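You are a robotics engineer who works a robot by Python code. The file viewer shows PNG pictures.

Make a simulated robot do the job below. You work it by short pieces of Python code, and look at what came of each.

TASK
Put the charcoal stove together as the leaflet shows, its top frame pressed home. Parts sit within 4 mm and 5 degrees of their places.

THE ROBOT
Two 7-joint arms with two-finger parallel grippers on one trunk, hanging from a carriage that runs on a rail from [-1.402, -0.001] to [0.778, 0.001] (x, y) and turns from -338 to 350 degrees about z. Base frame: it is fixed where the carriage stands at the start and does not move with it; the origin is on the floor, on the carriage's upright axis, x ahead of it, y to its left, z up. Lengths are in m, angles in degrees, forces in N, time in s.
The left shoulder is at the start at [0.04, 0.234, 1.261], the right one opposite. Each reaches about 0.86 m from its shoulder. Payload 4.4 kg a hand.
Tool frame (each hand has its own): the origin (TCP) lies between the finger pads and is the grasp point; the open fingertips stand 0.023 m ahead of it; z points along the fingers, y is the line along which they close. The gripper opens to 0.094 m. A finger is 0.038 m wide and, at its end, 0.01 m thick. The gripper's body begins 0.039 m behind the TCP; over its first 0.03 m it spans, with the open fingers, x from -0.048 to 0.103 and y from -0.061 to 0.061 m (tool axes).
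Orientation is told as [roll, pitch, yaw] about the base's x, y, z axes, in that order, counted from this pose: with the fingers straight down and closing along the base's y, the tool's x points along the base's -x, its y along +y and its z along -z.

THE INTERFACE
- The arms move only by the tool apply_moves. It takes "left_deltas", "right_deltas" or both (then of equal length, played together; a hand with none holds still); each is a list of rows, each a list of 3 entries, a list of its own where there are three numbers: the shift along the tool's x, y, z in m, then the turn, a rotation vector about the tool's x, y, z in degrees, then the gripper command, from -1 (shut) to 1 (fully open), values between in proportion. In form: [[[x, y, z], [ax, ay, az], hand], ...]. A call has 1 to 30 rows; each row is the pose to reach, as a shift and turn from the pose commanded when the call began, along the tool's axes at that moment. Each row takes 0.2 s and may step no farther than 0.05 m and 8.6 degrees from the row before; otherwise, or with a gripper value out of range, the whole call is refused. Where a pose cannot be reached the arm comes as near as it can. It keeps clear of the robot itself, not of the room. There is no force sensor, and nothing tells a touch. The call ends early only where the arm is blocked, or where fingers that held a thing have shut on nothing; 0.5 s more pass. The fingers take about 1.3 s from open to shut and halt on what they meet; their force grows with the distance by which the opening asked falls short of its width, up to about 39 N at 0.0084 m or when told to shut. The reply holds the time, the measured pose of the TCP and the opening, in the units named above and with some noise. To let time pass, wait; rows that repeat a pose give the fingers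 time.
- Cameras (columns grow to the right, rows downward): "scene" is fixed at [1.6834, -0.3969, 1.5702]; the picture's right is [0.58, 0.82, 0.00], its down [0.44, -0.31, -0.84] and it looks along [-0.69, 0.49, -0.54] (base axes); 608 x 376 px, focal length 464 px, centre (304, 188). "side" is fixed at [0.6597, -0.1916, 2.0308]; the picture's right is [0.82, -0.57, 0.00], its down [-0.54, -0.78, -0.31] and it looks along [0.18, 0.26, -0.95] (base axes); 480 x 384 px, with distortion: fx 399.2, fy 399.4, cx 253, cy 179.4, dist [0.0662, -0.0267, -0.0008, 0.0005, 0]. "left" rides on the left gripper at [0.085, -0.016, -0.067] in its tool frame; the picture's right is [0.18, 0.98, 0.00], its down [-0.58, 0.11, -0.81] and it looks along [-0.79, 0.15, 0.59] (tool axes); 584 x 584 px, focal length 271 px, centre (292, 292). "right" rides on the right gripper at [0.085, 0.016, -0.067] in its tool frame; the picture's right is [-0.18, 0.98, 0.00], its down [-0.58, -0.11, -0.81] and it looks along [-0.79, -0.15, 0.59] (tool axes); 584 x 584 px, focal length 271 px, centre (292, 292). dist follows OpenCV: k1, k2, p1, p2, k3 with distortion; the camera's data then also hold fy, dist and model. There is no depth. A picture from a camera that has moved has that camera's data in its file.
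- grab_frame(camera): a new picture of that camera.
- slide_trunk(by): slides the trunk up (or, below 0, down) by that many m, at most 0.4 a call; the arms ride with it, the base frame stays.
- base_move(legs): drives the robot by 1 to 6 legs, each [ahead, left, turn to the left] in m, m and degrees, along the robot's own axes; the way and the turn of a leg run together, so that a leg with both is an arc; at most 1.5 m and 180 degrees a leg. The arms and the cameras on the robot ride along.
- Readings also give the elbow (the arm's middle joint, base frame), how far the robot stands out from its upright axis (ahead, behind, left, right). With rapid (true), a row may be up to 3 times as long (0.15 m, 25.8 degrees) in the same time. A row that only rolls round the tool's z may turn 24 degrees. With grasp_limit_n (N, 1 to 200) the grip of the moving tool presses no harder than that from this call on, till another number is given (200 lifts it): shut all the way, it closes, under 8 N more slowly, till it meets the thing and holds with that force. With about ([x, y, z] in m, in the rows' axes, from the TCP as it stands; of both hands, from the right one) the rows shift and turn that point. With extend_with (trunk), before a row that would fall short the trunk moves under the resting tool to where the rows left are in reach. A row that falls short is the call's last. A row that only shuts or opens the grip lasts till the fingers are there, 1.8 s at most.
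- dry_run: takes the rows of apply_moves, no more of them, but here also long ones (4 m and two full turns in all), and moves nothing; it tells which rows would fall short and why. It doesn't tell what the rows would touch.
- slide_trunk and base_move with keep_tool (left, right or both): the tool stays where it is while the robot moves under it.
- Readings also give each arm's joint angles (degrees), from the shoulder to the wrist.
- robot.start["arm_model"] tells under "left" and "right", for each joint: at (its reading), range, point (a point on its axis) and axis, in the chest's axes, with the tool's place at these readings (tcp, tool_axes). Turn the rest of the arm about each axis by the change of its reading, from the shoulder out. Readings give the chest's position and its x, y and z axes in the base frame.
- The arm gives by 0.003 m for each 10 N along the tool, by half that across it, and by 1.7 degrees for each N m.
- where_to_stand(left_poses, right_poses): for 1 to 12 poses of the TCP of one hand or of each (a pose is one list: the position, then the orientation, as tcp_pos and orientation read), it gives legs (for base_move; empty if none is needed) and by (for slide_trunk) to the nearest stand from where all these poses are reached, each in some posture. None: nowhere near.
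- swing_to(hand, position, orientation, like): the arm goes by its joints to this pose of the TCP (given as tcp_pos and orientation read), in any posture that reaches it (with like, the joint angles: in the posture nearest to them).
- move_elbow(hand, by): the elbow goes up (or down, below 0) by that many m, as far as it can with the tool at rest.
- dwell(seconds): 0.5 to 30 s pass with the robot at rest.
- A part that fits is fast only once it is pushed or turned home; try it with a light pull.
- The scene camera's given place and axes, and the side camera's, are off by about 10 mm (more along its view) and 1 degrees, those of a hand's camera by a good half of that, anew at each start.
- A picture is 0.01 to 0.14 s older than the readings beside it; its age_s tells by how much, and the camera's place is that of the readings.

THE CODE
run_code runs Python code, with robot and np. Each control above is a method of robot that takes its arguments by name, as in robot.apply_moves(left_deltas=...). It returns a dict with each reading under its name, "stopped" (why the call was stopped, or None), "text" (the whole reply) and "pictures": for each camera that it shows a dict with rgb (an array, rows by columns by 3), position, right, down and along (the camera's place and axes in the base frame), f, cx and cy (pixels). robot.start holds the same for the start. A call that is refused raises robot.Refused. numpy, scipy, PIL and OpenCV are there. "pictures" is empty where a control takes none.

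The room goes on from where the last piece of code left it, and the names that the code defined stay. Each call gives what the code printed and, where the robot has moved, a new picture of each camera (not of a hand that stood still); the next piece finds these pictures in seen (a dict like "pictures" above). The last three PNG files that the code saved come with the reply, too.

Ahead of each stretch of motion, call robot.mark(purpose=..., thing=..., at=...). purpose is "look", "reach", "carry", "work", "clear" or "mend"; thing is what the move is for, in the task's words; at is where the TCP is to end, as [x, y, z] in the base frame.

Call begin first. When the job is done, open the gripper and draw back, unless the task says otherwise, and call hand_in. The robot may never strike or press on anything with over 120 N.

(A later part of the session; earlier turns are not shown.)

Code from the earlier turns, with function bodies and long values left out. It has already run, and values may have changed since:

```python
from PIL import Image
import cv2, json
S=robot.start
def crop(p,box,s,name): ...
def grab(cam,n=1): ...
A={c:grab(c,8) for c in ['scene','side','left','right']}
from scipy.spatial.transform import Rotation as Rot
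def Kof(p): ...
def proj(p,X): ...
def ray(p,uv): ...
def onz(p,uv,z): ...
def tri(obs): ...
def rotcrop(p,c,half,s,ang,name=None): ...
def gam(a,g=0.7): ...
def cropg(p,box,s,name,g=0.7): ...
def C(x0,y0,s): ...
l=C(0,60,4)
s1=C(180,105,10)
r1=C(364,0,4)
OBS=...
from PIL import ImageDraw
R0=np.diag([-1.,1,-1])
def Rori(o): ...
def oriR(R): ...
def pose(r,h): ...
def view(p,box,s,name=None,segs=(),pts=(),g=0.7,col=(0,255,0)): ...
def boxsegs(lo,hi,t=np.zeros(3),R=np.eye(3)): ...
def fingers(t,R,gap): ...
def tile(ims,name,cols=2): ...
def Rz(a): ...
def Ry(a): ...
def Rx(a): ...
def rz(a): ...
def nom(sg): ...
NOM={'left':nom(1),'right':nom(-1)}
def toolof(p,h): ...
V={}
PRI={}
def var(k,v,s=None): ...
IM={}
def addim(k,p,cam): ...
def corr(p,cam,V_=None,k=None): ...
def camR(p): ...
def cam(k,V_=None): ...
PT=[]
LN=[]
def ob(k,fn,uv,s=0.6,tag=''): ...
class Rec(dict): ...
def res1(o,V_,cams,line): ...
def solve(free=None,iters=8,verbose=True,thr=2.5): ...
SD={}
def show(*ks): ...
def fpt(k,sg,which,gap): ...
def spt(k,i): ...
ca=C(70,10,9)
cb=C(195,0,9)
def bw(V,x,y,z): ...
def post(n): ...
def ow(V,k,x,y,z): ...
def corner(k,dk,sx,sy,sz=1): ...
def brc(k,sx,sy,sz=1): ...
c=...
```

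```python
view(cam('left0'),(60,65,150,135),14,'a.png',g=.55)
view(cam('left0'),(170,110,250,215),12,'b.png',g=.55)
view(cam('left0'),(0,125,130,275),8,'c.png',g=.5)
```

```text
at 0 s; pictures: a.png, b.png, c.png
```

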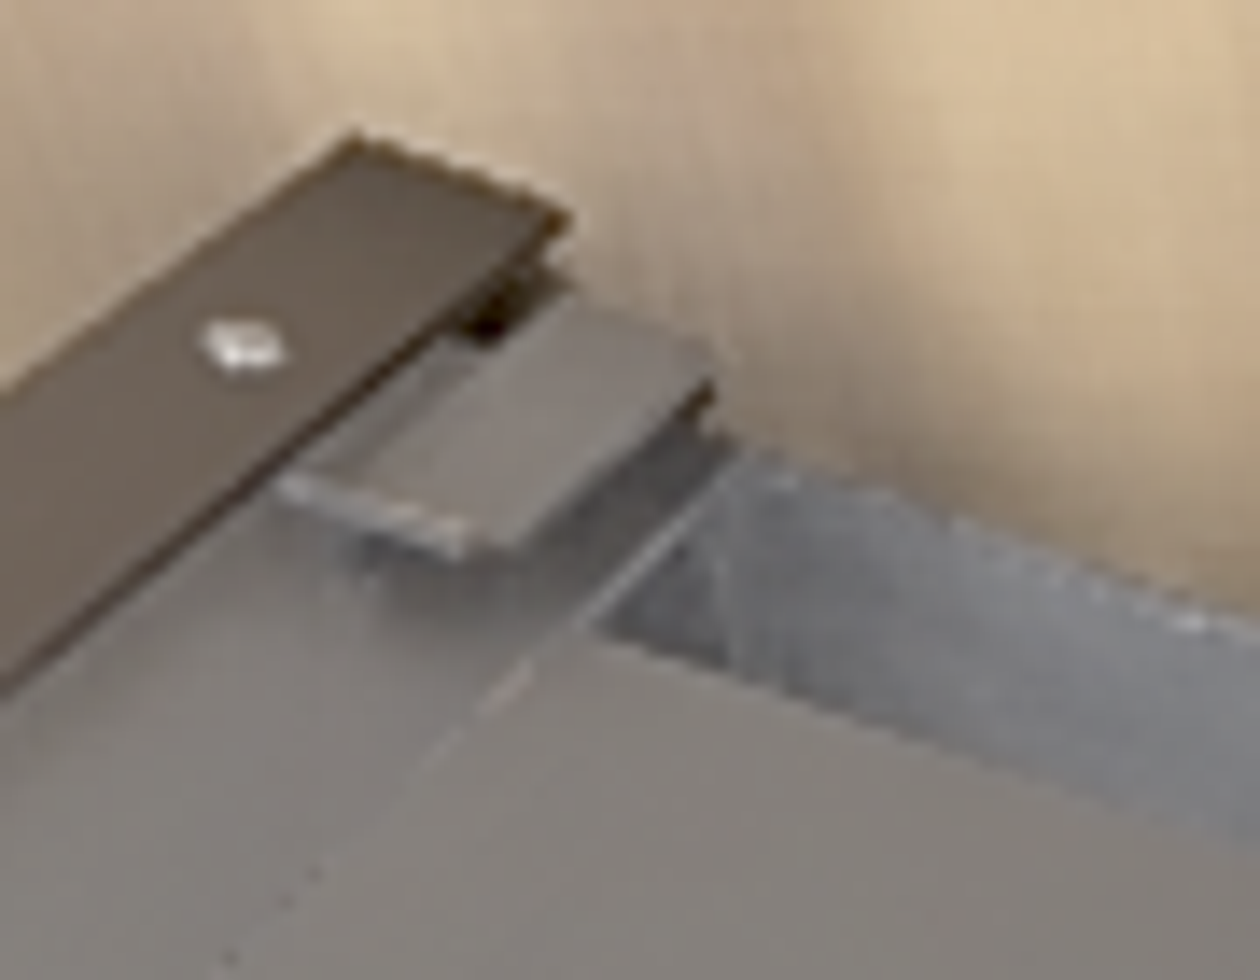

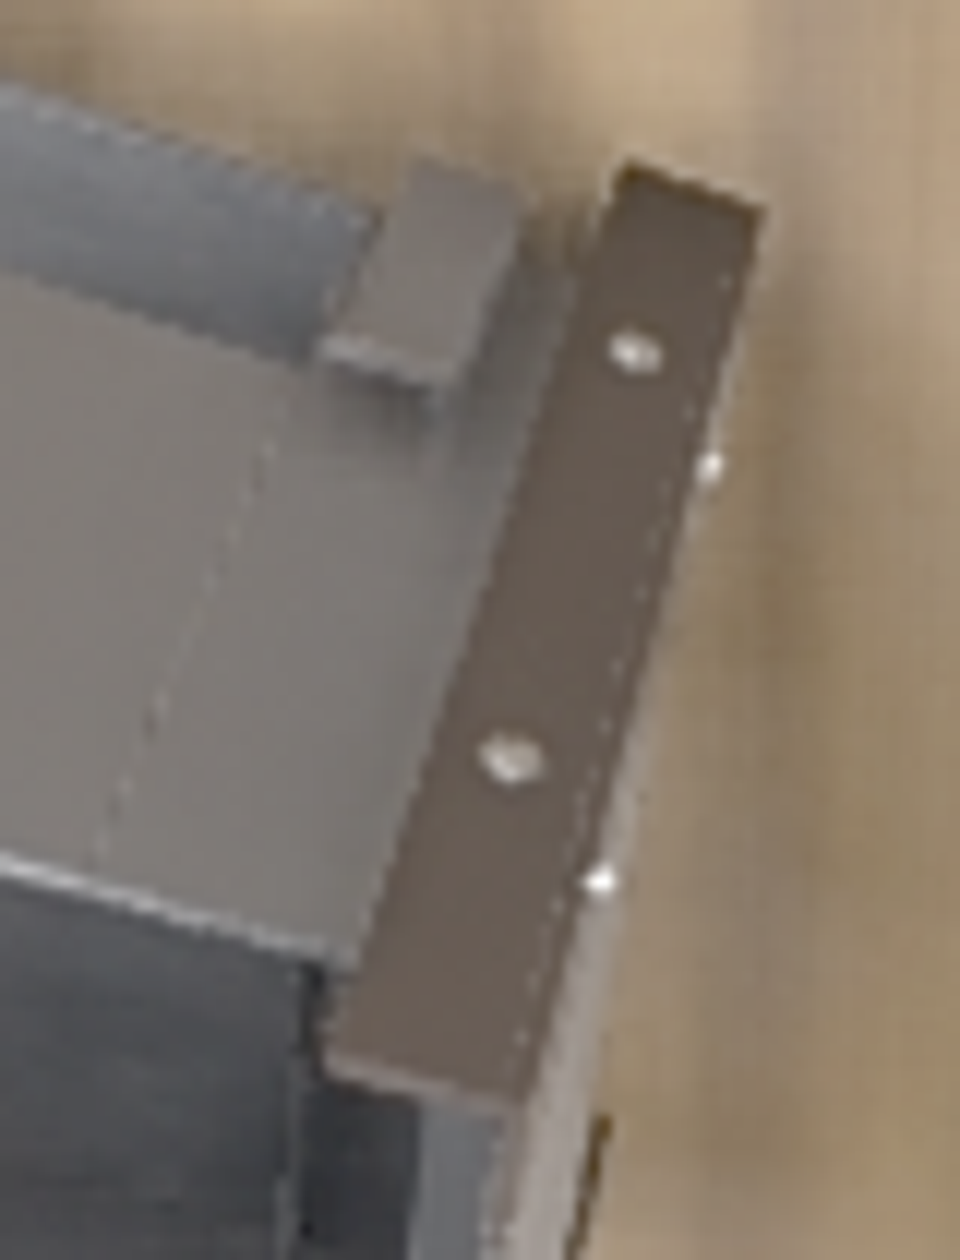

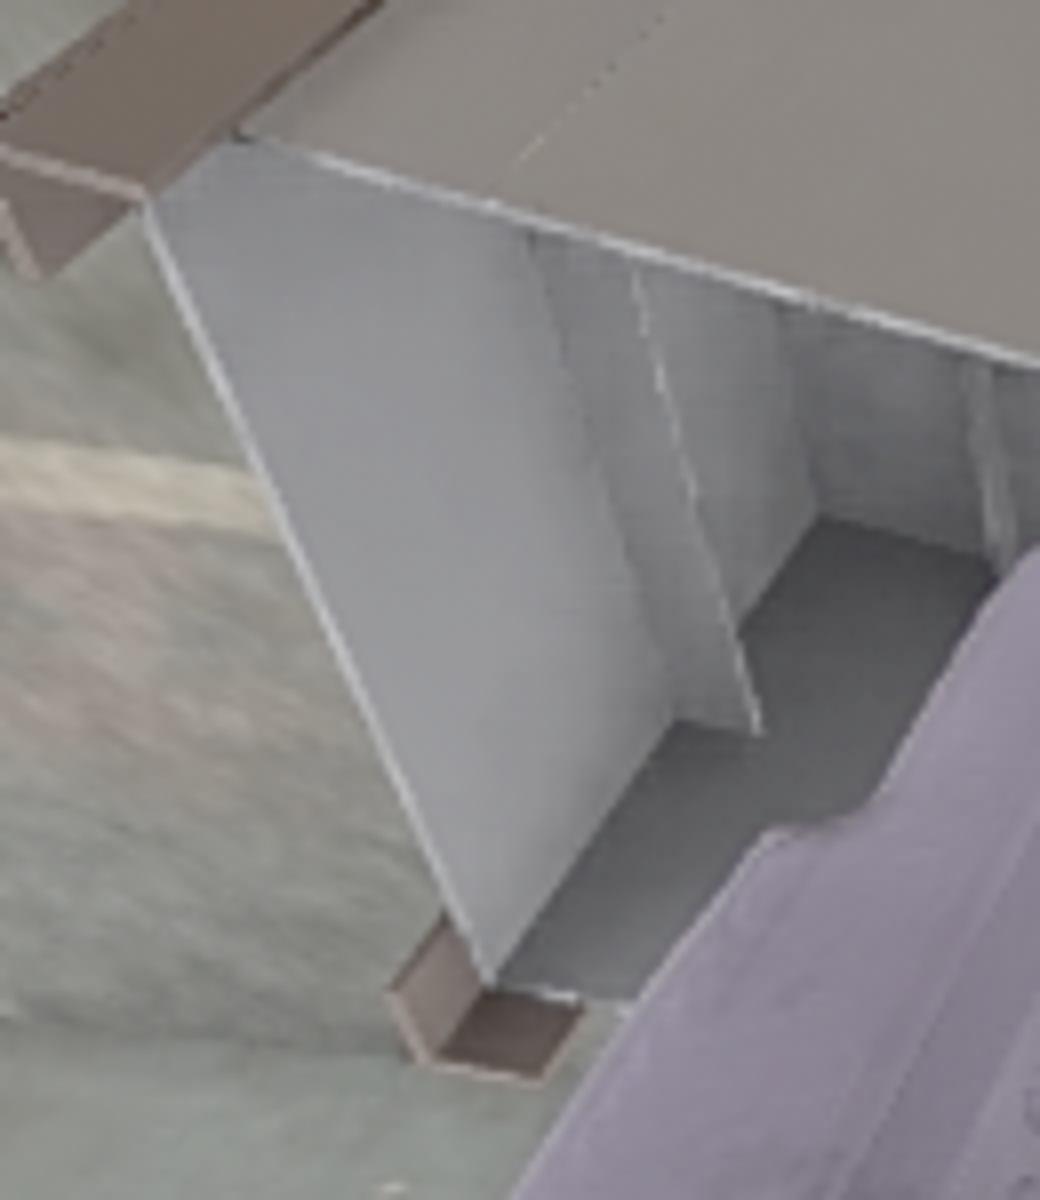

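```python
var('post',[.016,.002],np.array([.003,.0005])); var('wall',[.0015,.147,.02],np.array([.0004,.02,.02])) # thickness, top, floor top
var('open',[.048,.055]); var('guide',[.006,.052,.064,.018,.055,.003],np.array([.004,.02,.02,.003,.02,.002])); var('ledge',[.08,.012]); var('riv',[.04,.12,.008,.001],np.array([.02,.02,.003,.0005]))
def B(f): return lambda V:bw(V,*f(V))
dx=lambda V:V['bdim'][0]; dy=lambda V:V['bdim'][1]; Hh=lambda V:V['bdim'][2]
wx=lambda V:V['bdim'][0]-V['post'][1]; wy=lambda V:V['bdim'][1]-V['post'][1]
ix=lambda V:wx(V)-V['wall'][0]; iy=lambda V:wy(V)-V['wall'][0]
def bp(name,sx,sy):
    return B({
     'pt':lambda V:(sx*dx(V),sy*dy(V),Hh(V)),'pb':lambda V:(sx*dx(V),sy*dy(V),0),
     'pty':lambda V:(sx*dx(V),sy*(dy(V)-V['post'][0]),Hh(V)),'ptx':lambda V:(sx*(dx(V)-V['post'][0]),sy*dy(V),Hh(V)),
     'pby':lambda V:(sx*dx(V),sy*(dy(V)-V['post'][0]),0),'pbx':lambda V:(sx*(dx(V)-V['post'][0]),sy*dy(V),0),
     'rx0':lambda V:(sx*(dx(V)+V['riv'][3]),sy*(dy(V)-V['riv'][2]),V['riv'][0]),'rx1':lambda V:(sx*(dx(V)+V['riv'][3]),sy*(dy(V)-V['riv'][2]),V['riv'][1]),
     'ry0':lambda V:(sx*(dx(V)-V['riv'][2]),sy*(dy(V)+V['riv'][3]),V['riv'][0]),'ry1':lambda V:(sx*(dx(V)-V['riv'][2]),sy*(dy(V)+V['riv'][3]),V['riv'][1]),
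     'ot':lambda V:(-wx(V),sy*V['open'][0],V['open'][1]),'ob':lambda V:(-wx(V),sy*V['open'][0],V['wall'][2]),'seam':lambda V:(-wx(V),sy*V['open'][0],V['wall'][1]),
     'gbi':lambda V:(-wx(V)-V['guide'][0],sy*V['guide'][1],V['guide'][3]),'gbo':lambda V:(-wx(V)-V['guide'][0],sy*V['guide'][2],V['guide'][3]),
     'gti':lambda V:(-wx(V)-V['guide'][0]-V['guide'][5],sy*V['guide'][1],V['guide'][4]),'gto':lambda V:(-wx(V)-V['guide'][0]-V['guide'][5],sy*V['guide'][2],V['guide'][4]),
     'it':lambda V:(sx*ix(V),sy*iy(V),V['wall'][1]),'if':lambda V:(sx*ix(V),sy*iy(V),V['wall'][2]),
     'lw':lambda V:(sx*ix(V),sy*iy(V),V['ledge'][0]),'lf':lambda V:(sx*ix(V),sy*(iy(V)-V['ledge'][1]),V['ledge'][0]),
    }[name])
def obb(k,c,lst,s=.5):
    for n,sx,sy,uv in lst: ob(k,bp(n,sx,sy),c(*uv),s,f'{n}{sx},{sy}')
obb('left0',C(60,65,14),[('pb',-1,-1,(352,125)),('pby',-1,-1,(578,212)),('rx0',-1,-1,(243,343)),('gbo',-1,-1,(572,290)),('gbi',-1,-1,(718,352)),('gto',-1,-1,(270,485)),('gti',-1,-1,(465,555)),('ot',-1,-1,(588,632)),('ob',-1,-1,(738,452))])
obb('left0',C(170,110,12),[('pb',-1,1,(768,208)),('pby',-1,1,(622,160)),('rx0',-1,1,(635,352)),('rx1',-1,1,(510,757)),('pty',-1,1,(325,1052)),('pt',-1,1,(527,1105)),('gbi',-1,1,(415,158)),('gbo',-1,1,(528,195)),('gti',-1,1,(320,345)),('gto',-1,1,(455,388)),('ot',-1,1,(303,365)),('seam',-1,1,(95,875)),('ry0',-1,1,(710,466)),('ry1',-1,1,(600,880))])
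obb('left0',C(0,125,8),[('pty',-1,-1,(145,188)),('pt',1,-1,(420,1070)),('ptx',1,-1,(385,990)),('pty',1,-1,(542,1083)),('it',1,-1,(495,980)),('lw',1,-1,(678,718)),('lf',1,-1,(762,735)),('if',1,-1,(820,515)),('seam',-1,-1,(485,198))])
obb('left0',l,[('rx1',-1,-1,(152,240)),('pty',1,1,(762,895))])
obb('right0',r1,[('ry0',1,-1,(234,411)),('ry1',1,-1,(319,536)),('pbx',1,-1,(208,331)),('ptx',1,-1,(405,600)),('pty',1,-1,(440,667)),('if',1,1,(775,405)),('lf',1,1,(855,490))])
obb('scene0',s1,[('rx1',1,-1,(281,575)),('rx0',1,-1,(307,819)),('rx1',1,1,(813,453)),('rx0',1,1,(825,686)),('ry1',1,-1,(236,566)),('pby',1,-1,(350,937)),('pby',1,1,(812,815))])
solve(); show('zb','zm','body','bdim','post','wall','open','guide','ledge','riv','c_left','c_right','brd','frd','grd')
sc=cam('scene0'); sd_=cam('side0')
print('wall foot',onz(sc,(370,160),.85),onz(sc,(607,290),.85),onz(sd_,(200,76),.85),onz(sd_,(300,20),.85))
def onplane(p,uv,n,d0):
    o,d=ray(p,uv); n=np.array(n,float); return o+d*(d0-o@n)/(d@n)
yw=onz(sd_,(200,76),.85)[1]
print('sill',[onplane(sc,uv,(0,1,0),yw) for uv in [(552,147),(575,0),(300,52)]])
print('trunk bottom',[onplane(sc,uv,(1,0,0),.1) for uv in [(156,47),(70,62)]])
print('bench front',onz(sc,(130,170),.85),onz(sd_,(300,217),.85))
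print(robot.dry_run(left_deltas=[[[0,-.1,.1],[0,0,0],1]]))
```

```text
rms 0.57 362
zb [0.8489] +- [0.0012]
zm [0.0064] +- [0.0011]
body [ 0.6345  0.1093 -9.0428] +- [0.0007 0.0003 0.1094]
bdim [0.0683 0.0831 0.1601] +- [0.0002 0.0002 0.0006]
post [0.015 0.002] +- [0.0002 0.0003]
wall [0.0014 0.1441 0.0262] +- [0.0003 0.0007 0.0008]
open [0.047  0.0585] +- [0.0002 0.001 ]
guide [0.0041 0.0499 0.0614 0.0193 0.0674 0.003 ] +- [0.0005 0.0003 0.0003 0.0011 0.0009 0.0005]
ledge [0.0836 0.0119] +- [0.0009 0.0005]
riv [0.0406 0.1157 0.0081 0.0008] +- [0.0007 0.0007 0.0002 0.0002]
c_left [ 0.0053 -0.0001  0.0009  0.2239  0.3092  0.523 ] +- [0.0003 0.0005 0.0008 0.0819 0.0999 0.0767]
c_right [ 0.0026 -0.0006  0.0126 -0.2686  0.6092 -0.6853] +- [0.0004 0.0006 0.0008 0.1093 0.11   0.0745]
brd [0.0795 0.0451 0.0083 0.0713] +- [0.0005 0.0005 0.0003 0.0011]
frd [0.0852 0.0703 0.022 ] +- [0.0006 0.0005 0.0012]
grd [0.078  0.0628 0.0063] +- [0.0007 0.0006 0.0011]
wall foot [0.7834 0.5233 0.85  ] [1.4954 0.5431 0.85  ] [0.9569 0.5341 0.85  ] [1.3683 0.5244 0.85  ]
sill [array([1.2994, 0.5341, 1.1106]), array([1.2578, 0.5341, 1.3946]), array([0.393 , 0.5341, 1.0951])]
trunk bottom [array([0.1   , 0.1367, 1.1117]), array([ 0.1   , -0.142 ,  1.1115])]
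bench front [ 0.4005 -0.107   0.85  ] [ 0.9439 -0.0458  0.85  ]
{'stopped': None, 'text': 'every row is in reach', 'every row is in reach': '', 'pictures': {}}
at 0 s; pictures: scene, side
```

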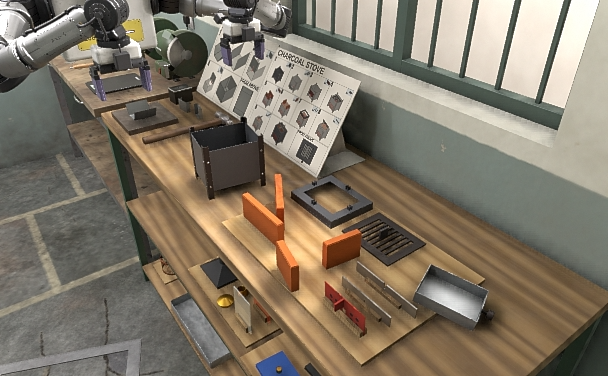

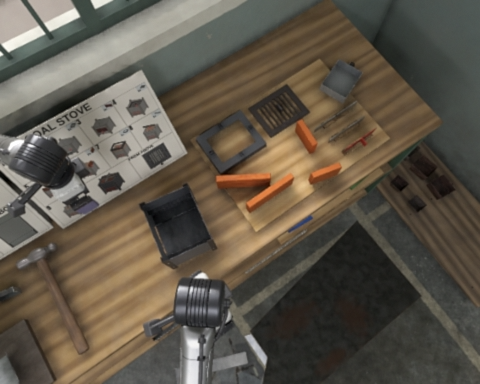

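```python
AM=S['arm_model']
def rod(a,t):
    K=np.array([[0,-a[2],a[1]],[a[2],0,-a[0]],[-a[1],a[0],0]]); return np.eye(3)+np.sin(t)*K+(1-np.cos(t))*K@K
AMn={h:{k:np.array(v,float) for k,v in AM[h].items()} for h in AM}
def fk(h,q):
    m=AMn[h]; R=np.eye(3); t=np.zeros(3); P=[];Ax=[]
    for i in range(7):
        a=m['axis'][i]/np.linalg.norm(m['axis'][i]); p=m['point'][i]; P.append(R@p+t); Ax.append(R@a)
        Ri=rod(a,np.radians(q[i]-m['at'][i])); t=t+R@(p-Ri@p); R=R@Ri
    return R@m['tcp']+t,R@m['tool_axes'].T,np.array(P),np.array(Ax)
def jac(h,q):
    t,R,P,Ax=fk(h,q); return t,R,P,np.vstack([np.cross(Ax,t-P).T,Ax.T*.2])
def ik(h,t,R,q0,it=60):
    q=np.array(q0,float); lo,hi=AMn[h]['range'].T
    for i in range(it):
        tt,RR,P,J=jac(h,q); e=np.r_[t-tt,.2*cv2.Rodrigues(R@RR.T)[0].ravel()]
        if np.linalg.norm(e)<2e-4: return q,True
        d=np.degrees(J.T@np.linalg.solve(J@J.T+1e-4*np.eye(6),e))
        bl=((q<=lo)&(d<0))|((q>=hi)&(d>0))
        if bl.any():
            J[:,bl]=0; d=np.degrees(J.T@np.linalg.solve(J@J.T+1e-4*np.eye(6),e))
        q=np.clip(q+d*min(1,25/(np.abs(d).max()+1e-9)),lo,hi)
    return q,False
def tochest(st,t,R): Rb=rz(st[1]); return Rb.T@(np.array(t)-[st[0],0,st[2]]),Rb.T@R
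def toworld(st,p): return np.array(p)@rz(st[1]).T+[st[0],0,st[2]]
rng=np.random.default_rng(0)
def sols(h,st,t,R,n=30):
    tc,Rc=tochest(st,t,R); lo,hi=AMn[h]['range'].T; out=[]
    for i in range(n):
        q,ok=ik(h,tc,Rc,AMn[h]['at'] if i==0 else lo+(hi-lo)*rng.uniform(.1,.9,7))
        if ok: out.append((np.minimum(q-lo,hi-q).min(),q,toworld(st,fk(h,q)[2][3])))
    return sorted(out,key=lambda x:-x[0])
def RT(yaw,tilt=0,roll=0): return rz(yaw)@Ry(-tilt)@Rx(roll)@R0   # tilt>0: fingers point ahead
def rep(h,st,t,R,k=3):
    s=sols(h,st,t,R); print(h,st,np.round(t,3),oriR(R).round(0),len(s))
    for m,q,e in s[:k]: print('   ',round(m),q.round(0),e.round(2))
for st in [(.778,0,1.42),(.778,-20,1.42),(.778,-35,1.42)]:
    rep('left',st,[1.40,.272,.877],RT(-157.5,6))
    rep('left',st,[1.40,.272,.877],RT(22.5,-6))
    rep('right',st,[1.226,.01,.9],RT(90,30))
for st in [(0,0,1.42),(.1,-20,1.42)]:
    rep('left',st,[.41,.145,.905],RT(-9,0))
    rep('left',st,[.54,.125,.905],RT(-9,30))
    rep('right',st,[.54,.125,.93],RT(-9,30))
view(sc,(405,255,505,340),11,'a.png',g=.6)
view(sc,(315,250,425,345),11,'b.png',g=.6)
view(sc,(345,205,435,270),12,'c.png',g=.5)
```

```text
left (0.778, 0, 1.42) [1.4   0.272 0.877] [   0.   -6. -157.] 0
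left (0.778, 0, 1.42) [1.4   0.272 0.877] [ 0.  6. 22.] 0
right (0.778, 0, 1.42) [1.226 0.01  0.9  ] [  0. -30.  90.] 12
    43 [ 50.  20. -94.  79.  71. -40. -32.] [ 1.09 -0.33  1.18]
    43 [ 41.  20. -80.  79.  64. -49. -38.] [ 1.06 -0.33  1.15]
    43 [ 40.  20. -79.  79.  64. -49. -38.] [ 1.06 -0.33  1.15]
left (0.778, -20, 1.42) [1.4   0.272 0.877] [   0.   -6. -157.] 27
    46 [  56.   48. -101.   56.  -83.   51.   48.] [1.19 0.37 1.26]
    42 [  57.   47. -105.   55.  -81.   49.   48.] [1.2  0.37 1.26]
    41 [  29.   40.  -38.   55. -123.   74.   42.] [1.13 0.36 1.17]
left (0.778, -20, 1.42) [1.4   0.272 0.877] [ 0.  6. 22.] 21
    50 [ 54.  48. -97.  55.  94. -52.  49.] [1.19 0.37 1.25]
    49 [ 37.  45. -59.  55.  71. -66.  46.] [1.15 0.38 1.2 ]
    40 [ 28.  39. -35.  56.  55. -75.  42.] [1.13 0.36 1.17]
right (0.778, -20, 1.42) [1.226 0.01  0.9  ] [  0. -30.  90.] 15
    20 [ 43.  -3. -83.  59.  70. -54. -56.] [ 1.   -0.27  1.15]
    20 [  53.   -3. -101.   59.   86.  -44.  -53.] [ 1.03 -0.28  1.19]
    18 [  36.   -5.  -69.   59. -122.   62.  120.] [ 0.97 -0.25  1.13]
left (0.778, -35, 1.42) [1.4   0.272 0.877] [   0.   -6. -157.] 25
    66 [ 34.  67. -80.  68. -88.  46.  54.] [1.22 0.38 1.28]
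    56 [ 41.  67. -91.  68. -83.  43.  53.] [1.23 0.38 1.29]
    47 [   3.   54.  -20.   68. -116.   68.   48.] [1.15 0.39 1.19]
left (0.778, -35, 1.42) [1.4   0.272 0.877] [ 0.  6. 22.] 19
    66 [ 32.  67. -78.  68.  91. -47.  54.] [1.22 0.38 1.28]
    63 [ 23.  65. -62.  68.  85. -52.  53.] [1.2  0.39 1.26]
    54 [  9.  60. -37.  68.  74. -61.  51.] [1.17 0.39 1.22]
right (0.778, -35, 1.42) [1.226 0.01  0.9  ] [  0. -30.  90.] 15
    1 [ 43. -22. -86.  37.  75. -57. -73.] [ 0.96 -0.21  1.17]
    1 [ 42. -22. -84.  37.  73. -58. -73.] [ 0.96 -0.21  1.17]
    1 [ 47. -22. -99.  37.  89. -52. -72.] [ 0.97 -0.22  1.19]
left (0, 0, 1.42) [0.41  0.145 0.905] [ 0.  0. -9.] 21
    45 [  55.   33. -102.   95.   54.  -64.   65.] [0.31 0.41 1.22]
    37 [ 36.  33. -75.  95.  44. -78.  52.] [0.24 0.41 1.16]
    36 [  61.   31. -111.   95. -123.   59. -111.] [0.33 0.4  1.25]
left (0, 0, 1.42) [0.54  0.125 0.905] [  0. -30.  -9.] 14
    51 [ 52.  28. -96.  82.  25. -50.  73.] [0.31 0.38 1.2 ]
    50 [ 40.  27. -77.  82.  21. -55.  59.] [0.27 0.38 1.16]
    49 [ 37.  26. -72.  82.  20. -56.  55.] [0.26 0.37 1.15]
right (0, 0, 1.42) [0.54  0.125 0.93 ] [  0. -30.  -9.] 19
    12 [ 48. -11. -85.  50.  18. -68.  84.] [ 0.31 -0.13  1.18]
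    12 [  53.  -11.  -97.   50. -152.   66.  -89.] [ 0.33 -0.13  1.2 ]
    12 [ 46. -11. -80.  50.  14. -69.  82.] [ 0.3  -0.13  1.17]
left (0.1, -20, 1.42) [0.41  0.145 0.905] [ 0.  0. -9.] 14
    24 [ 22.  55. -81. 120.  32. -71.  83.] [0.41 0.44 1.2 ]
    24 [ 17.  54. -74. 120.  31. -73.  80.] [0.39 0.45 1.19]
    24 [ 27.  55. -87. 120.  32. -69.  87.] [0.42 0.44 1.21]
left (0.1, -20, 1.42) [0.54  0.125 0.905] [  0. -30.  -9.] 10
    33 [ 29.  52. -84. 111.   5. -64.  93.] [0.43 0.42 1.2 ]
    33 [ -2.  41. -40. 111.   2. -66.  63.] [0.31 0.42 1.12]
    33 [-12.  27. -21. 111.  -0. -66.  43.] [0.23 0.37 1.08]
right (0.1, -20, 1.42) [0.54  0.125 0.93 ] [  0. -30.  -9.] 11
    0 [ 39. -23. -94.  55.  11. -72.  82.] [ 0.31 -0.14  1.16]
    0 [ 33. -23. -86.  55.   2. -73.  76.] [ 0.29 -0.13  1.14]
    0 [ 38. -23. -94.  55.  11. -72.  82.] [ 0.31 -0.14  1.16]
at 0 s; pictures: a.png, b.png, c.png
```

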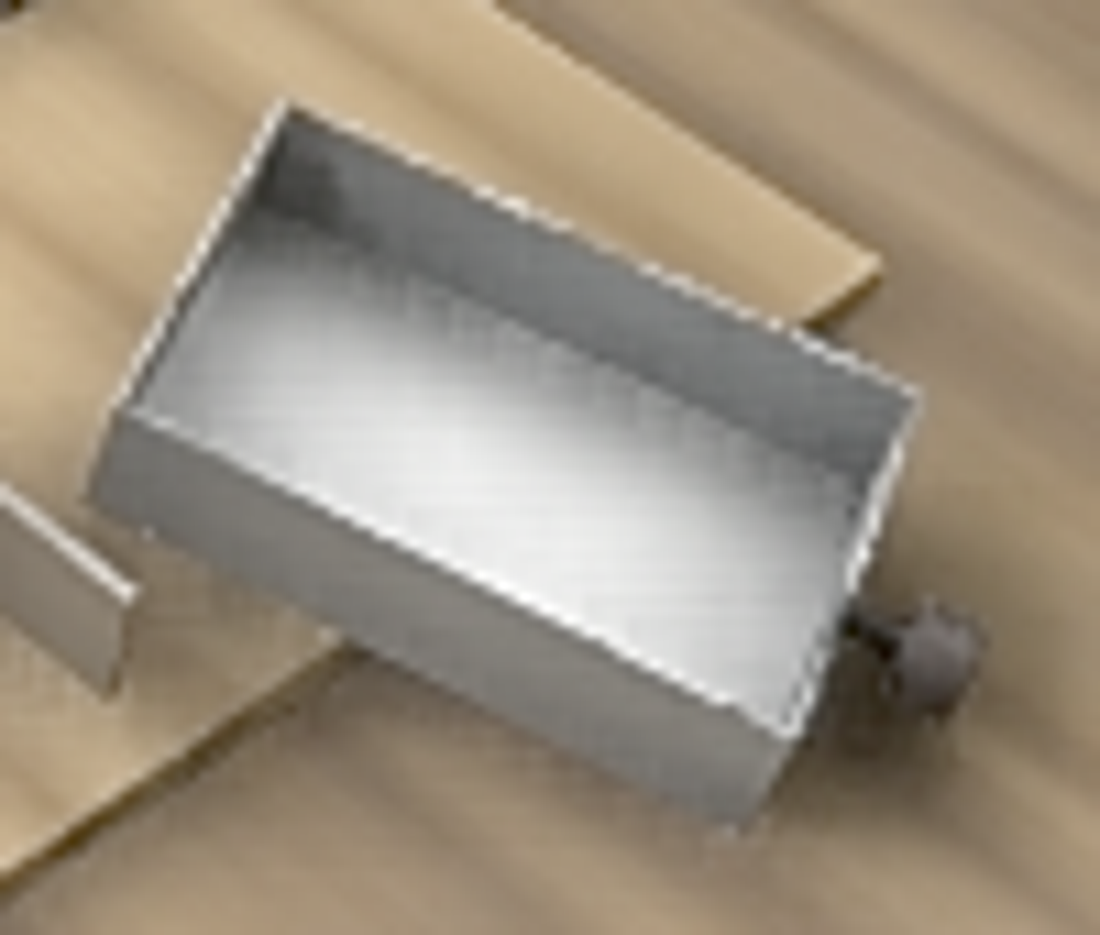

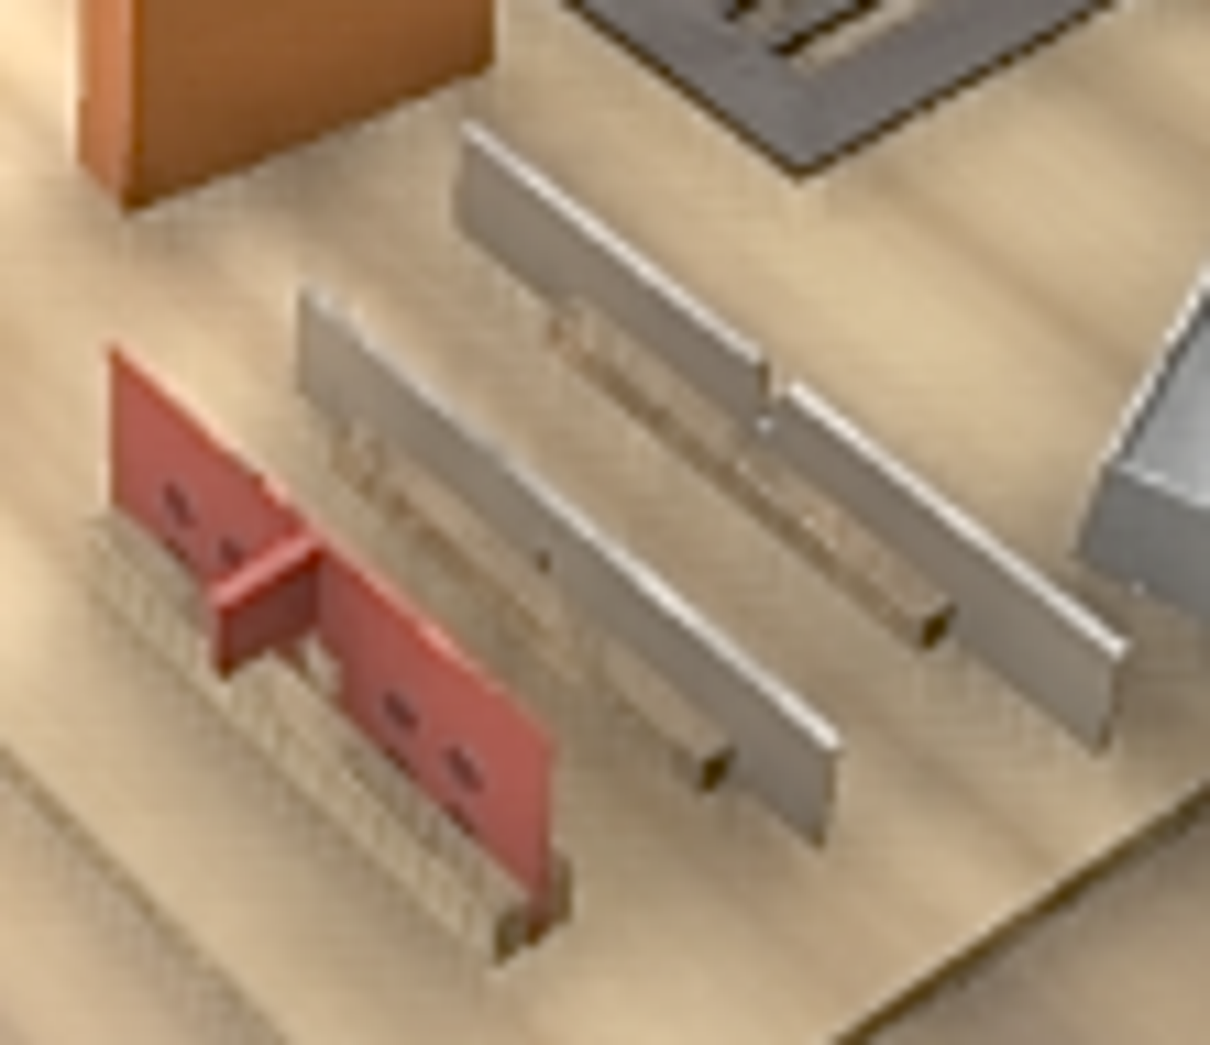

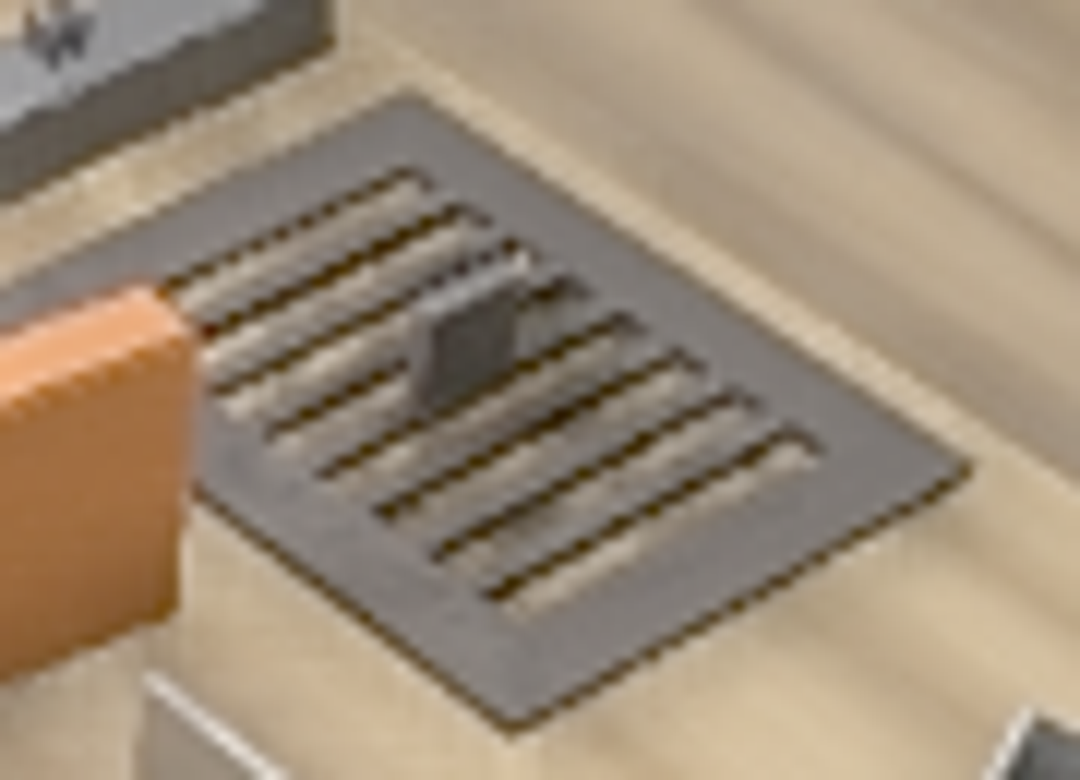

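```python
print('window foot',[onz(sd_,uv,1.10) for uv in [(5,100),(100,46),(170,6)]],[onz(sc,uv,1.10) for uv in [(300,40),(553,128)]])
def P6(t,R): return [float(x) for x in np.r_[t,oriR(R)]]
print(robot.where_to_stand(left_poses=[P6([1.40,.272,.877],RT(-157.5,6))],right_poses=[P6([1.226,.01,.9],RT(90,30))])['text'])
from scipy.spatial.transform import Slerp
LAST=dict(S); CUR={h:toolof(S['pictures'][h],h) for h in('left','right')}; GR={'left':1.,'right':1.}
def gv(gap): return float(np.clip(gap/.094*2-1,-1,1))
def upd(r,quiet=False):
    global LAST
    LAST=r
    for h in('left','right'):
        p=r['pictures'].get(h) or robot.grab_frame(camera=h)['pictures'][h]
        CUR[h]=toolof(p,h)
        if not quiet and h+'_tcp_pos' in r: print(h,CUR[h][0],oriR(CUR[h][1]).round(2),'read',r[h+'_tcp_pos'],'gap',r[h+'_finger_gap'],'\n    q',r[h+'_joint angles'],'elbow',r[h+'_elbow'])
    print('t',r['time'],'stopped',r['stopped'],'base',r.get('robot x, y, heading'),'chest',r.get('chest position'))
    if r['stopped']: print(r['text'])
def path(h,wps,start=None,smooth=1):
    # wps: (pos,R,rows,grip or None); linear legs, corners rounded
    t,R=start or CUR[h]; g=GR[h]; T=[t];Q=[R];G=[g]
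    for w in wps:
        t1=t if w[0] is None else np.array(w[0],float); R1=R if w[1] is None else w[1]; n=w[2]; g1=g if len(w)<4 or w[3] is None else w[3]
        rv=Rot.from_matrix(R1@R.T).as_rotvec()
        for i in range(1,n+1):
            T.append(t+(t1-t)*i/n);Q.append(Rot.from_rotvec(rv*i/n).as_matrix()@R);G.append(g1)
        t,R,g=t1,R1,g1
    for s in range(smooth):
        T=[T[0]]+T+[T[-1]];Q=[Q[0]]+Q+[Q[-1]]
        T=[(a+b)/2 for a,b in zip(T,T[1:])];Q=[Rot.from_matrix([a,b]).mean().as_matrix() for a,b in zip(Q,Q[1:])];G=G+[G[-1]]
    return list(zip(T,Q,G))[1:]
def rows(h,pl):
    t0,R0_=CUR[h]
    return [[(R0_.T@(t-t0)).tolist(),Rot.from_matrix(R0_.T@R).as_rotvec(degrees=True).tolist(),float(g)] for t,R,g in pl]
def stand(): b=LAST['robot x, y, heading']; return (b[0],b[2],LAST['chest position'][2])
def sim(h,pl,st=None,q=None,every=4):
    st=st or stand(); q=np.array(LAST[h+'_joint angles'] if q is None else q,float)
    for i,(t,R,g) in enumerate(pl):
        q,ok=ik(h,*tochest(st,t,R),q)
        if not ok or i%every==every-1 or i==len(pl)-1: print('  ',h,i,ok,t.round(3),q.round(0),toworld(st,fk(h,q)[2][3]).round(2))
    return q
def go(left=None,right=None,dry=False,smooth=1,**kw):
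    pls={h:path(h,w,smooth=smooth) for h,w in(('left',left),('right',right)) if w}
    n=max(len(p) for p in pls.values())
    for h in pls: pls[h]+= [pls[h][-1]]*(n-len(pls[h]))
    args={h+'_deltas':rows(h,p) for h,p in pls.items()}
    if dry:
        for h,p in pls.items():
            pp=[CUR[h]]+[x[:2] for x in p]
            print(h,n,'max step',max(np.linalg.norm(a[0]-b[0]) for a,b in zip(pp,pp[1:])).round(3),max(np.degrees(Rot.from_matrix(a[1].T@b[1]).magnitude()) for a,b in zip(pp,pp[1:])).round(1)); sim(h,p)
        print(robot.dry_run(**args)['text']); return
    r=robot.apply_moves(**args,**kw)
    for h in pls: GR[h]=pls[h][-1][2]
    upd(r); return r
def mark(p,th,at): robot.mark(purpose=p,thing=th,at=[float(x) for x in at])
```

```text
window foot [array([0.4494, 0.5954, 1.1   ]), array([0.7231, 0.6077, 1.1   ]), array([0.9463, 0.6156, 1.1   ])] [array([0.284 , 0.6121, 1.1   ]), array([1.2401, 0.6476, 1.1   ])]
legs: [[0.7751, 0.0008, 0.0], [0.0, 0.0, -15.0]]
by: 0.0
at 0 s; pictures: scene, side
```

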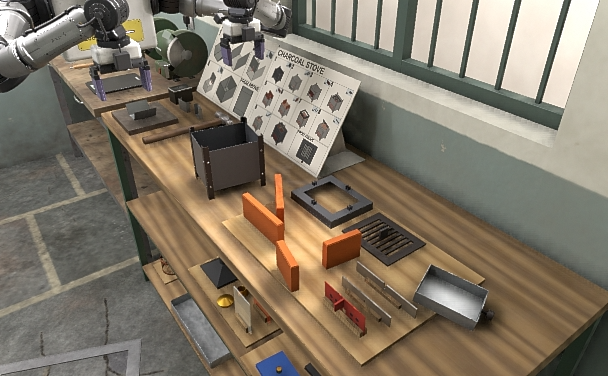

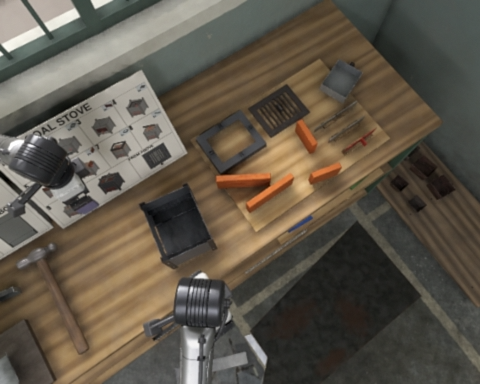

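```python
mark('reach','ash pan',[1.40,.272,.877])
r=robot.slide_trunk(by=0.19); upd(r)
def snap(k,cams=('left','right'),n=4):
    for c in cams: addim(c+str(k),grab(c,n),c)
snap(1)
p=cam('left1'); 
def rectify(p,o,ex,ey,w,h,s,name,g=.8):
    U,W=np.meshgrid(np.arange(int(w*s))/s,np.arange(int(h*s))/s)
    X=np.array(o)+U[...,None]*ex+W[...,None]*ey; uv=proj(p,X.reshape(-1,3)).reshape(U.shape+(2,)).astype(np.float32)-.5
    im=Image.fromarray(gam(cv2.remap(p['rgb'],uv[...,0],uv[...,1],cv2.INTER_CUBIC),g))
    if name: im.save(name)
    return im
ey=V['p_lfBR']-V['p_lfTR']; hh=np.linalg.norm(ey); ey=ey/hh
rectify(p,V['p_lfTR']-[.41,0,0],np.array([1.,0,0]),ey,.42,hh,3600,'a.png')
```

```text
left [0.5001 0.2532 1.354 ] [ 0.04 -0.05 -0.07] read [0.4998, 0.2553, 1.3544] gap 0.094 
    q [72.0, 45.8, -54.3, 107.8, 84.3, -115.1, 56.8] elbow [0.3107, 0.4828, 1.3824]
right [ 0.6096 -0.1244  1.3752] [-0.04 -0.01  0.01] read [0.6085, -0.1235, 1.3745] gap 0.0938 
    q [80.5, 19.9, -58.3, 77.3, 73.6, -115.2, 51.2] elbow [0.3984, -0.3364, 1.4074]
t 3.0 stopped None base [-0.0, -0.0006, -0.1] chest [-0.0006, 0.0007, 1.4495]
at 3 s; pictures: scene, right, left, side, a.png
```

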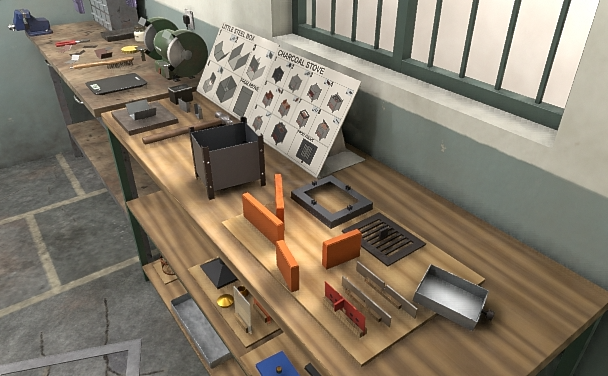

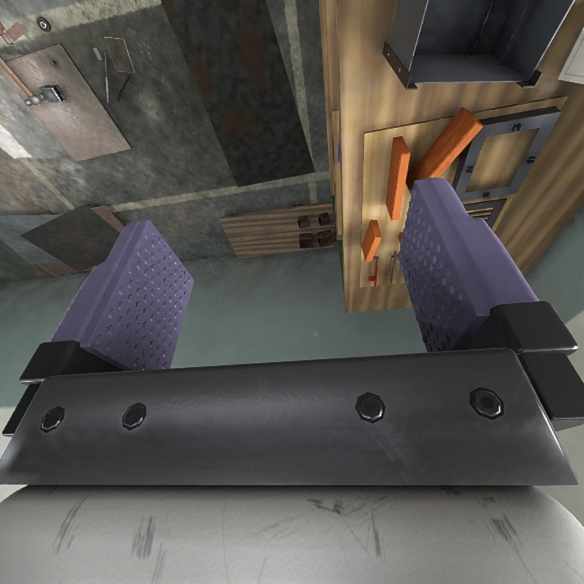

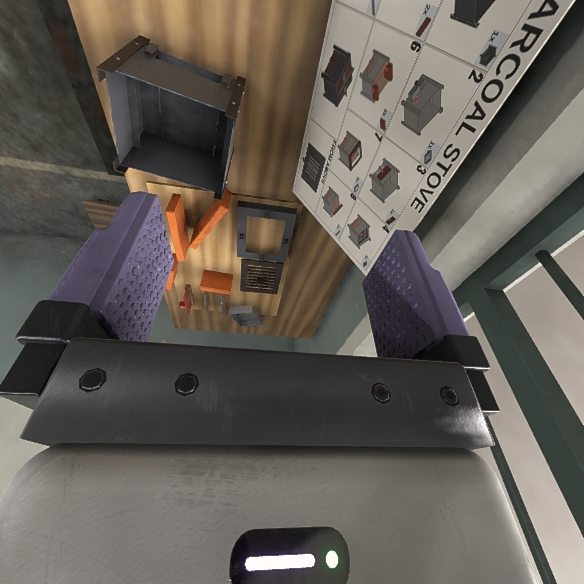

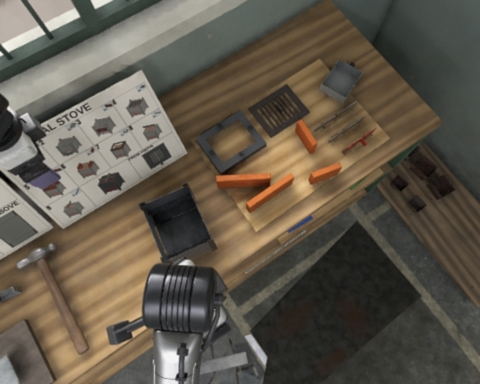

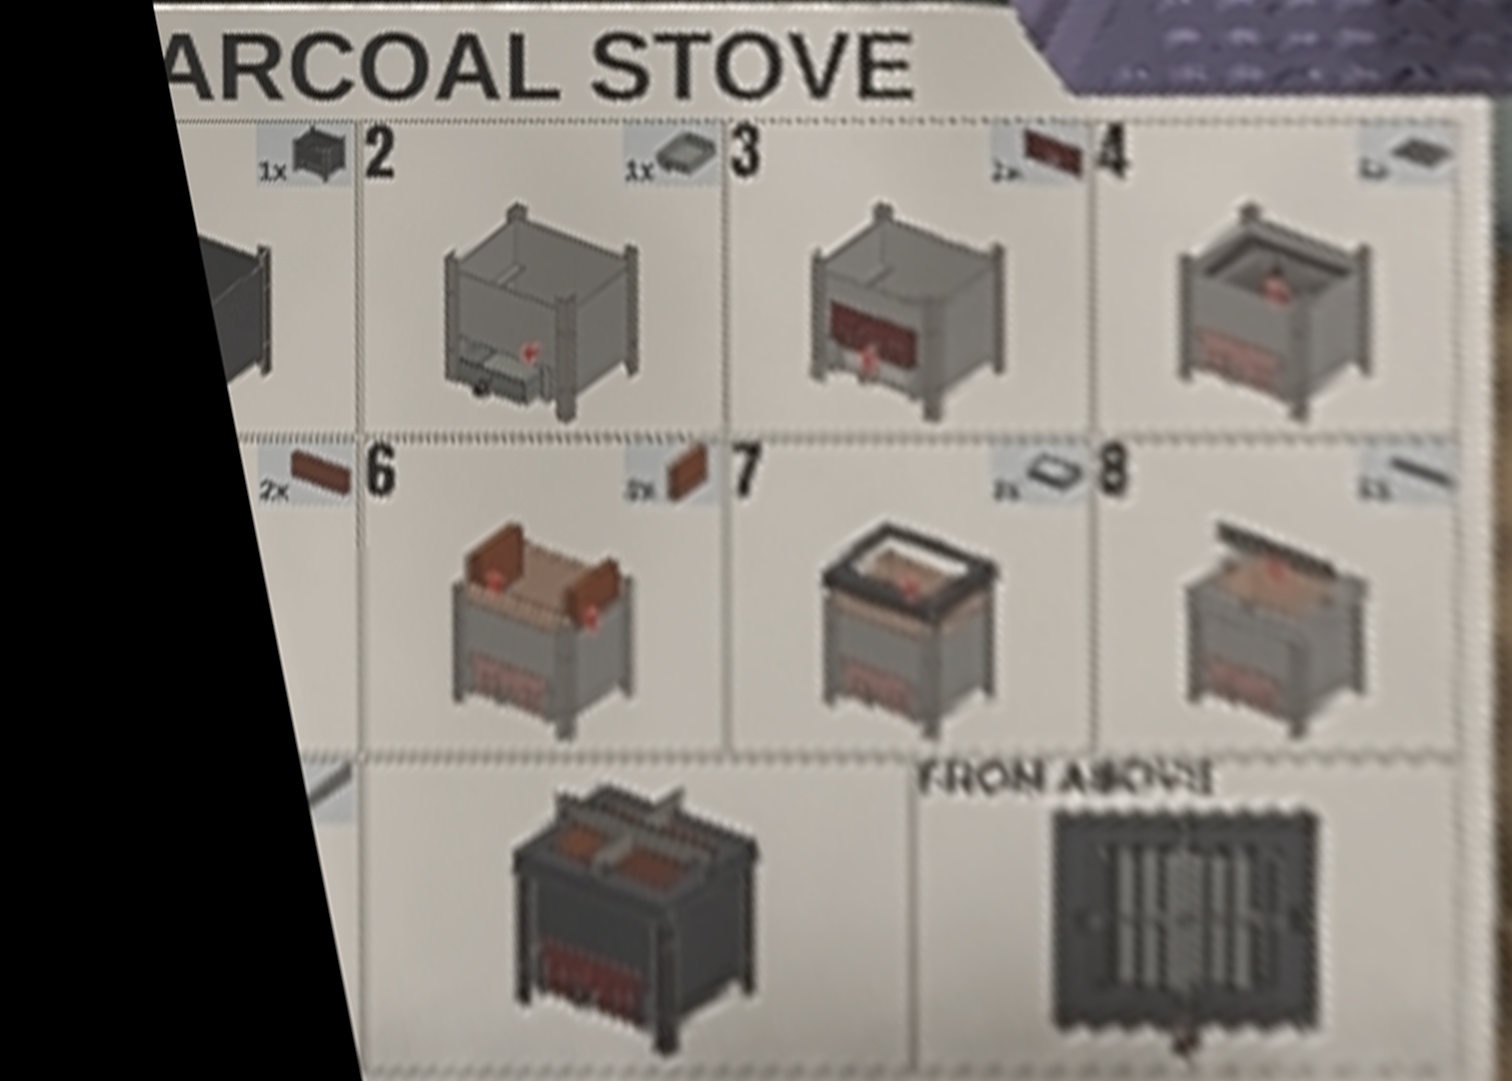

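```python
for h in('left','right'):
    print(h,'seen',toolof(seen[h],h)[0],'snap',IM[h+'1']['tool'][0],[toolof(robot.grab_frame(camera=h)['pictures'][h],h)[0] for i in range(3)])
print(LAST['text'])
def bodyboxes(V=V):
    b=V['body']; t=np.array([b[0],b[1],V['zb'][0]]); R=rz(b[2]); o=[]
    D,W,H=V['bdim']; pw,pt=V['post']; wt,wh,fh=V['wall']; g=V['guide']; oy,oz=V['open']
    def add(a,b_): o.append((np.minimum(a,b_),np.maximum(a,b_),t,R))
    for sx in(-1,1):
        for sy in(-1,1):
            add([sx*D,sy*W,0],[sx*(D-pt),sy*(W-pw),H]); add([sx*D,sy*W,0],[sx*(D-pw),sy*(W-pt),H])
    X,Y=D-pt,W-pt
    add([X,-Y,fh-wt],[X-wt,Y,wh]); add([-X,-oy,oz],[-X+wt,oy,wh]); add([-X,-Y,fh-wt],[X,Y,fh])
    for sy in(-1,1):
        add([-X,sy*Y,fh-wt],[X,sy*(Y-wt),wh]); add([-X,sy*oy,fh-wt],[-X+wt,sy*Y,wh])
        add([-X+wt,sy*(Y-wt),V['ledge'][0]-.0015],[X-wt,sy*(Y-wt-V['ledge'][1]),V['ledge'][0]])
        add([-X-g[0],sy*g[1],g[3]],[-X-g[0]+.0012,sy*g[2],g[4]-.005])
    return o
def occluded(o,X,boxes,eps=.0004):
    d=X-o; Ln=np.linalg.norm(d,axis=1); d=d/Ln[:,None]; occ=np.zeros(len(X),bool)
    for lo,hi,t,R in boxes:
        oo=(o-t)@R; dd=d@R; dd[np.abs(dd)<1e-9]=1e-9
        a=(np.array(lo)+5e-5-oo)/dd;b=(np.array(hi)-5e-5-oo)/dd; t0=np.minimum(a,b).max(1);t1=np.maximum(a,b).min(1)
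        occ|=(t0<t1)&(t0<Ln-eps)&(t1>0)
    return occ
def vview(p,box,s,boxes,name=None,occ=(),g=.65,step=.002,pts=()):
    im=view(p,box,s,g=g,pts=pts); d=ImageDraw.Draw(im)
    X=np.vstack([np.linspace(a,b,max(2,int(np.linalg.norm(a-b)/step))) for bx in boxes for a,b in boxsegs(*bx)])
    X=X[((X-p['position'])@p['along'])>.01]; X=X[~occluded(p['position'],X,list(boxes)+list(occ))]
    for u,v in (proj(p,X)-box[:2])*s: d.rectangle([u-.7,v-.7,u+.7,v+.7],fill=(0,255,0))
    if name: im.save(name)
    return im
vview(cam('left1'),(90,25,260,205),7,bodyboxes(),'a.png',step=.004)
vview(cam('right1'),(354,0,584,230),5.5,bodyboxes(),'b.png',step=.004)
```

```text
left seen [0.5001 0.2532 1.354 ] snap [0.5001 0.2532 1.354 ] [array([0.5001, 0.2532, 1.354 ]), array([0.5001, 0.2532, 1.354 ]), array([0.5001, 0.2532, 1.354 ])]
right seen [ 0.6096 -0.1244  1.3752] snap [ 0.6096 -0.1244  1.3752] [array([ 0.6096, -0.1244,  1.3752]), array([ 0.6096, -0.1244,  1.3752]), array([ 0.6096, -0.1244,  1.3752])]
time: 3.0
left_tcp_pos: [0.4998, 0.2553, 1.3544]
left_orientation: [0.0, 0.0, 0.0]
left_finger_gap: 0.094
left_joint angles: [72.0, 45.8, -54.3, 107.8, 84.3, -115.1, 56.8]
left_elbow: [0.3107, 0.4828, 1.3824]
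right_tcp_pos: [0.6085, -0.1235, 1.3745]
right_orientation: [-0.1, 0.0, 0.0]
right_finger_gap: 0.0938
right_joint angles: [80.5, 19.9, -58.3, 77.3, 73.6, -115.2, 51.2]
right_elbow: [0.3984, -0.3364, 1.4074]
trunk travel left (down, up): [-0.588, 0.182]
robot x, y, heading: [-0.0, -0.0006, -0.1]
stands out: [0.664, 0.094, 0.568, 0.421]
chest position: [-0.0006, 0.0007, 1.4495]
chest axes: [[1.0, 0.0, 0.0], [0.0, 1.0, 0.0], [0.0, 0.0, 1.0]]
at 3 s; pictures: a.png, b.png
```

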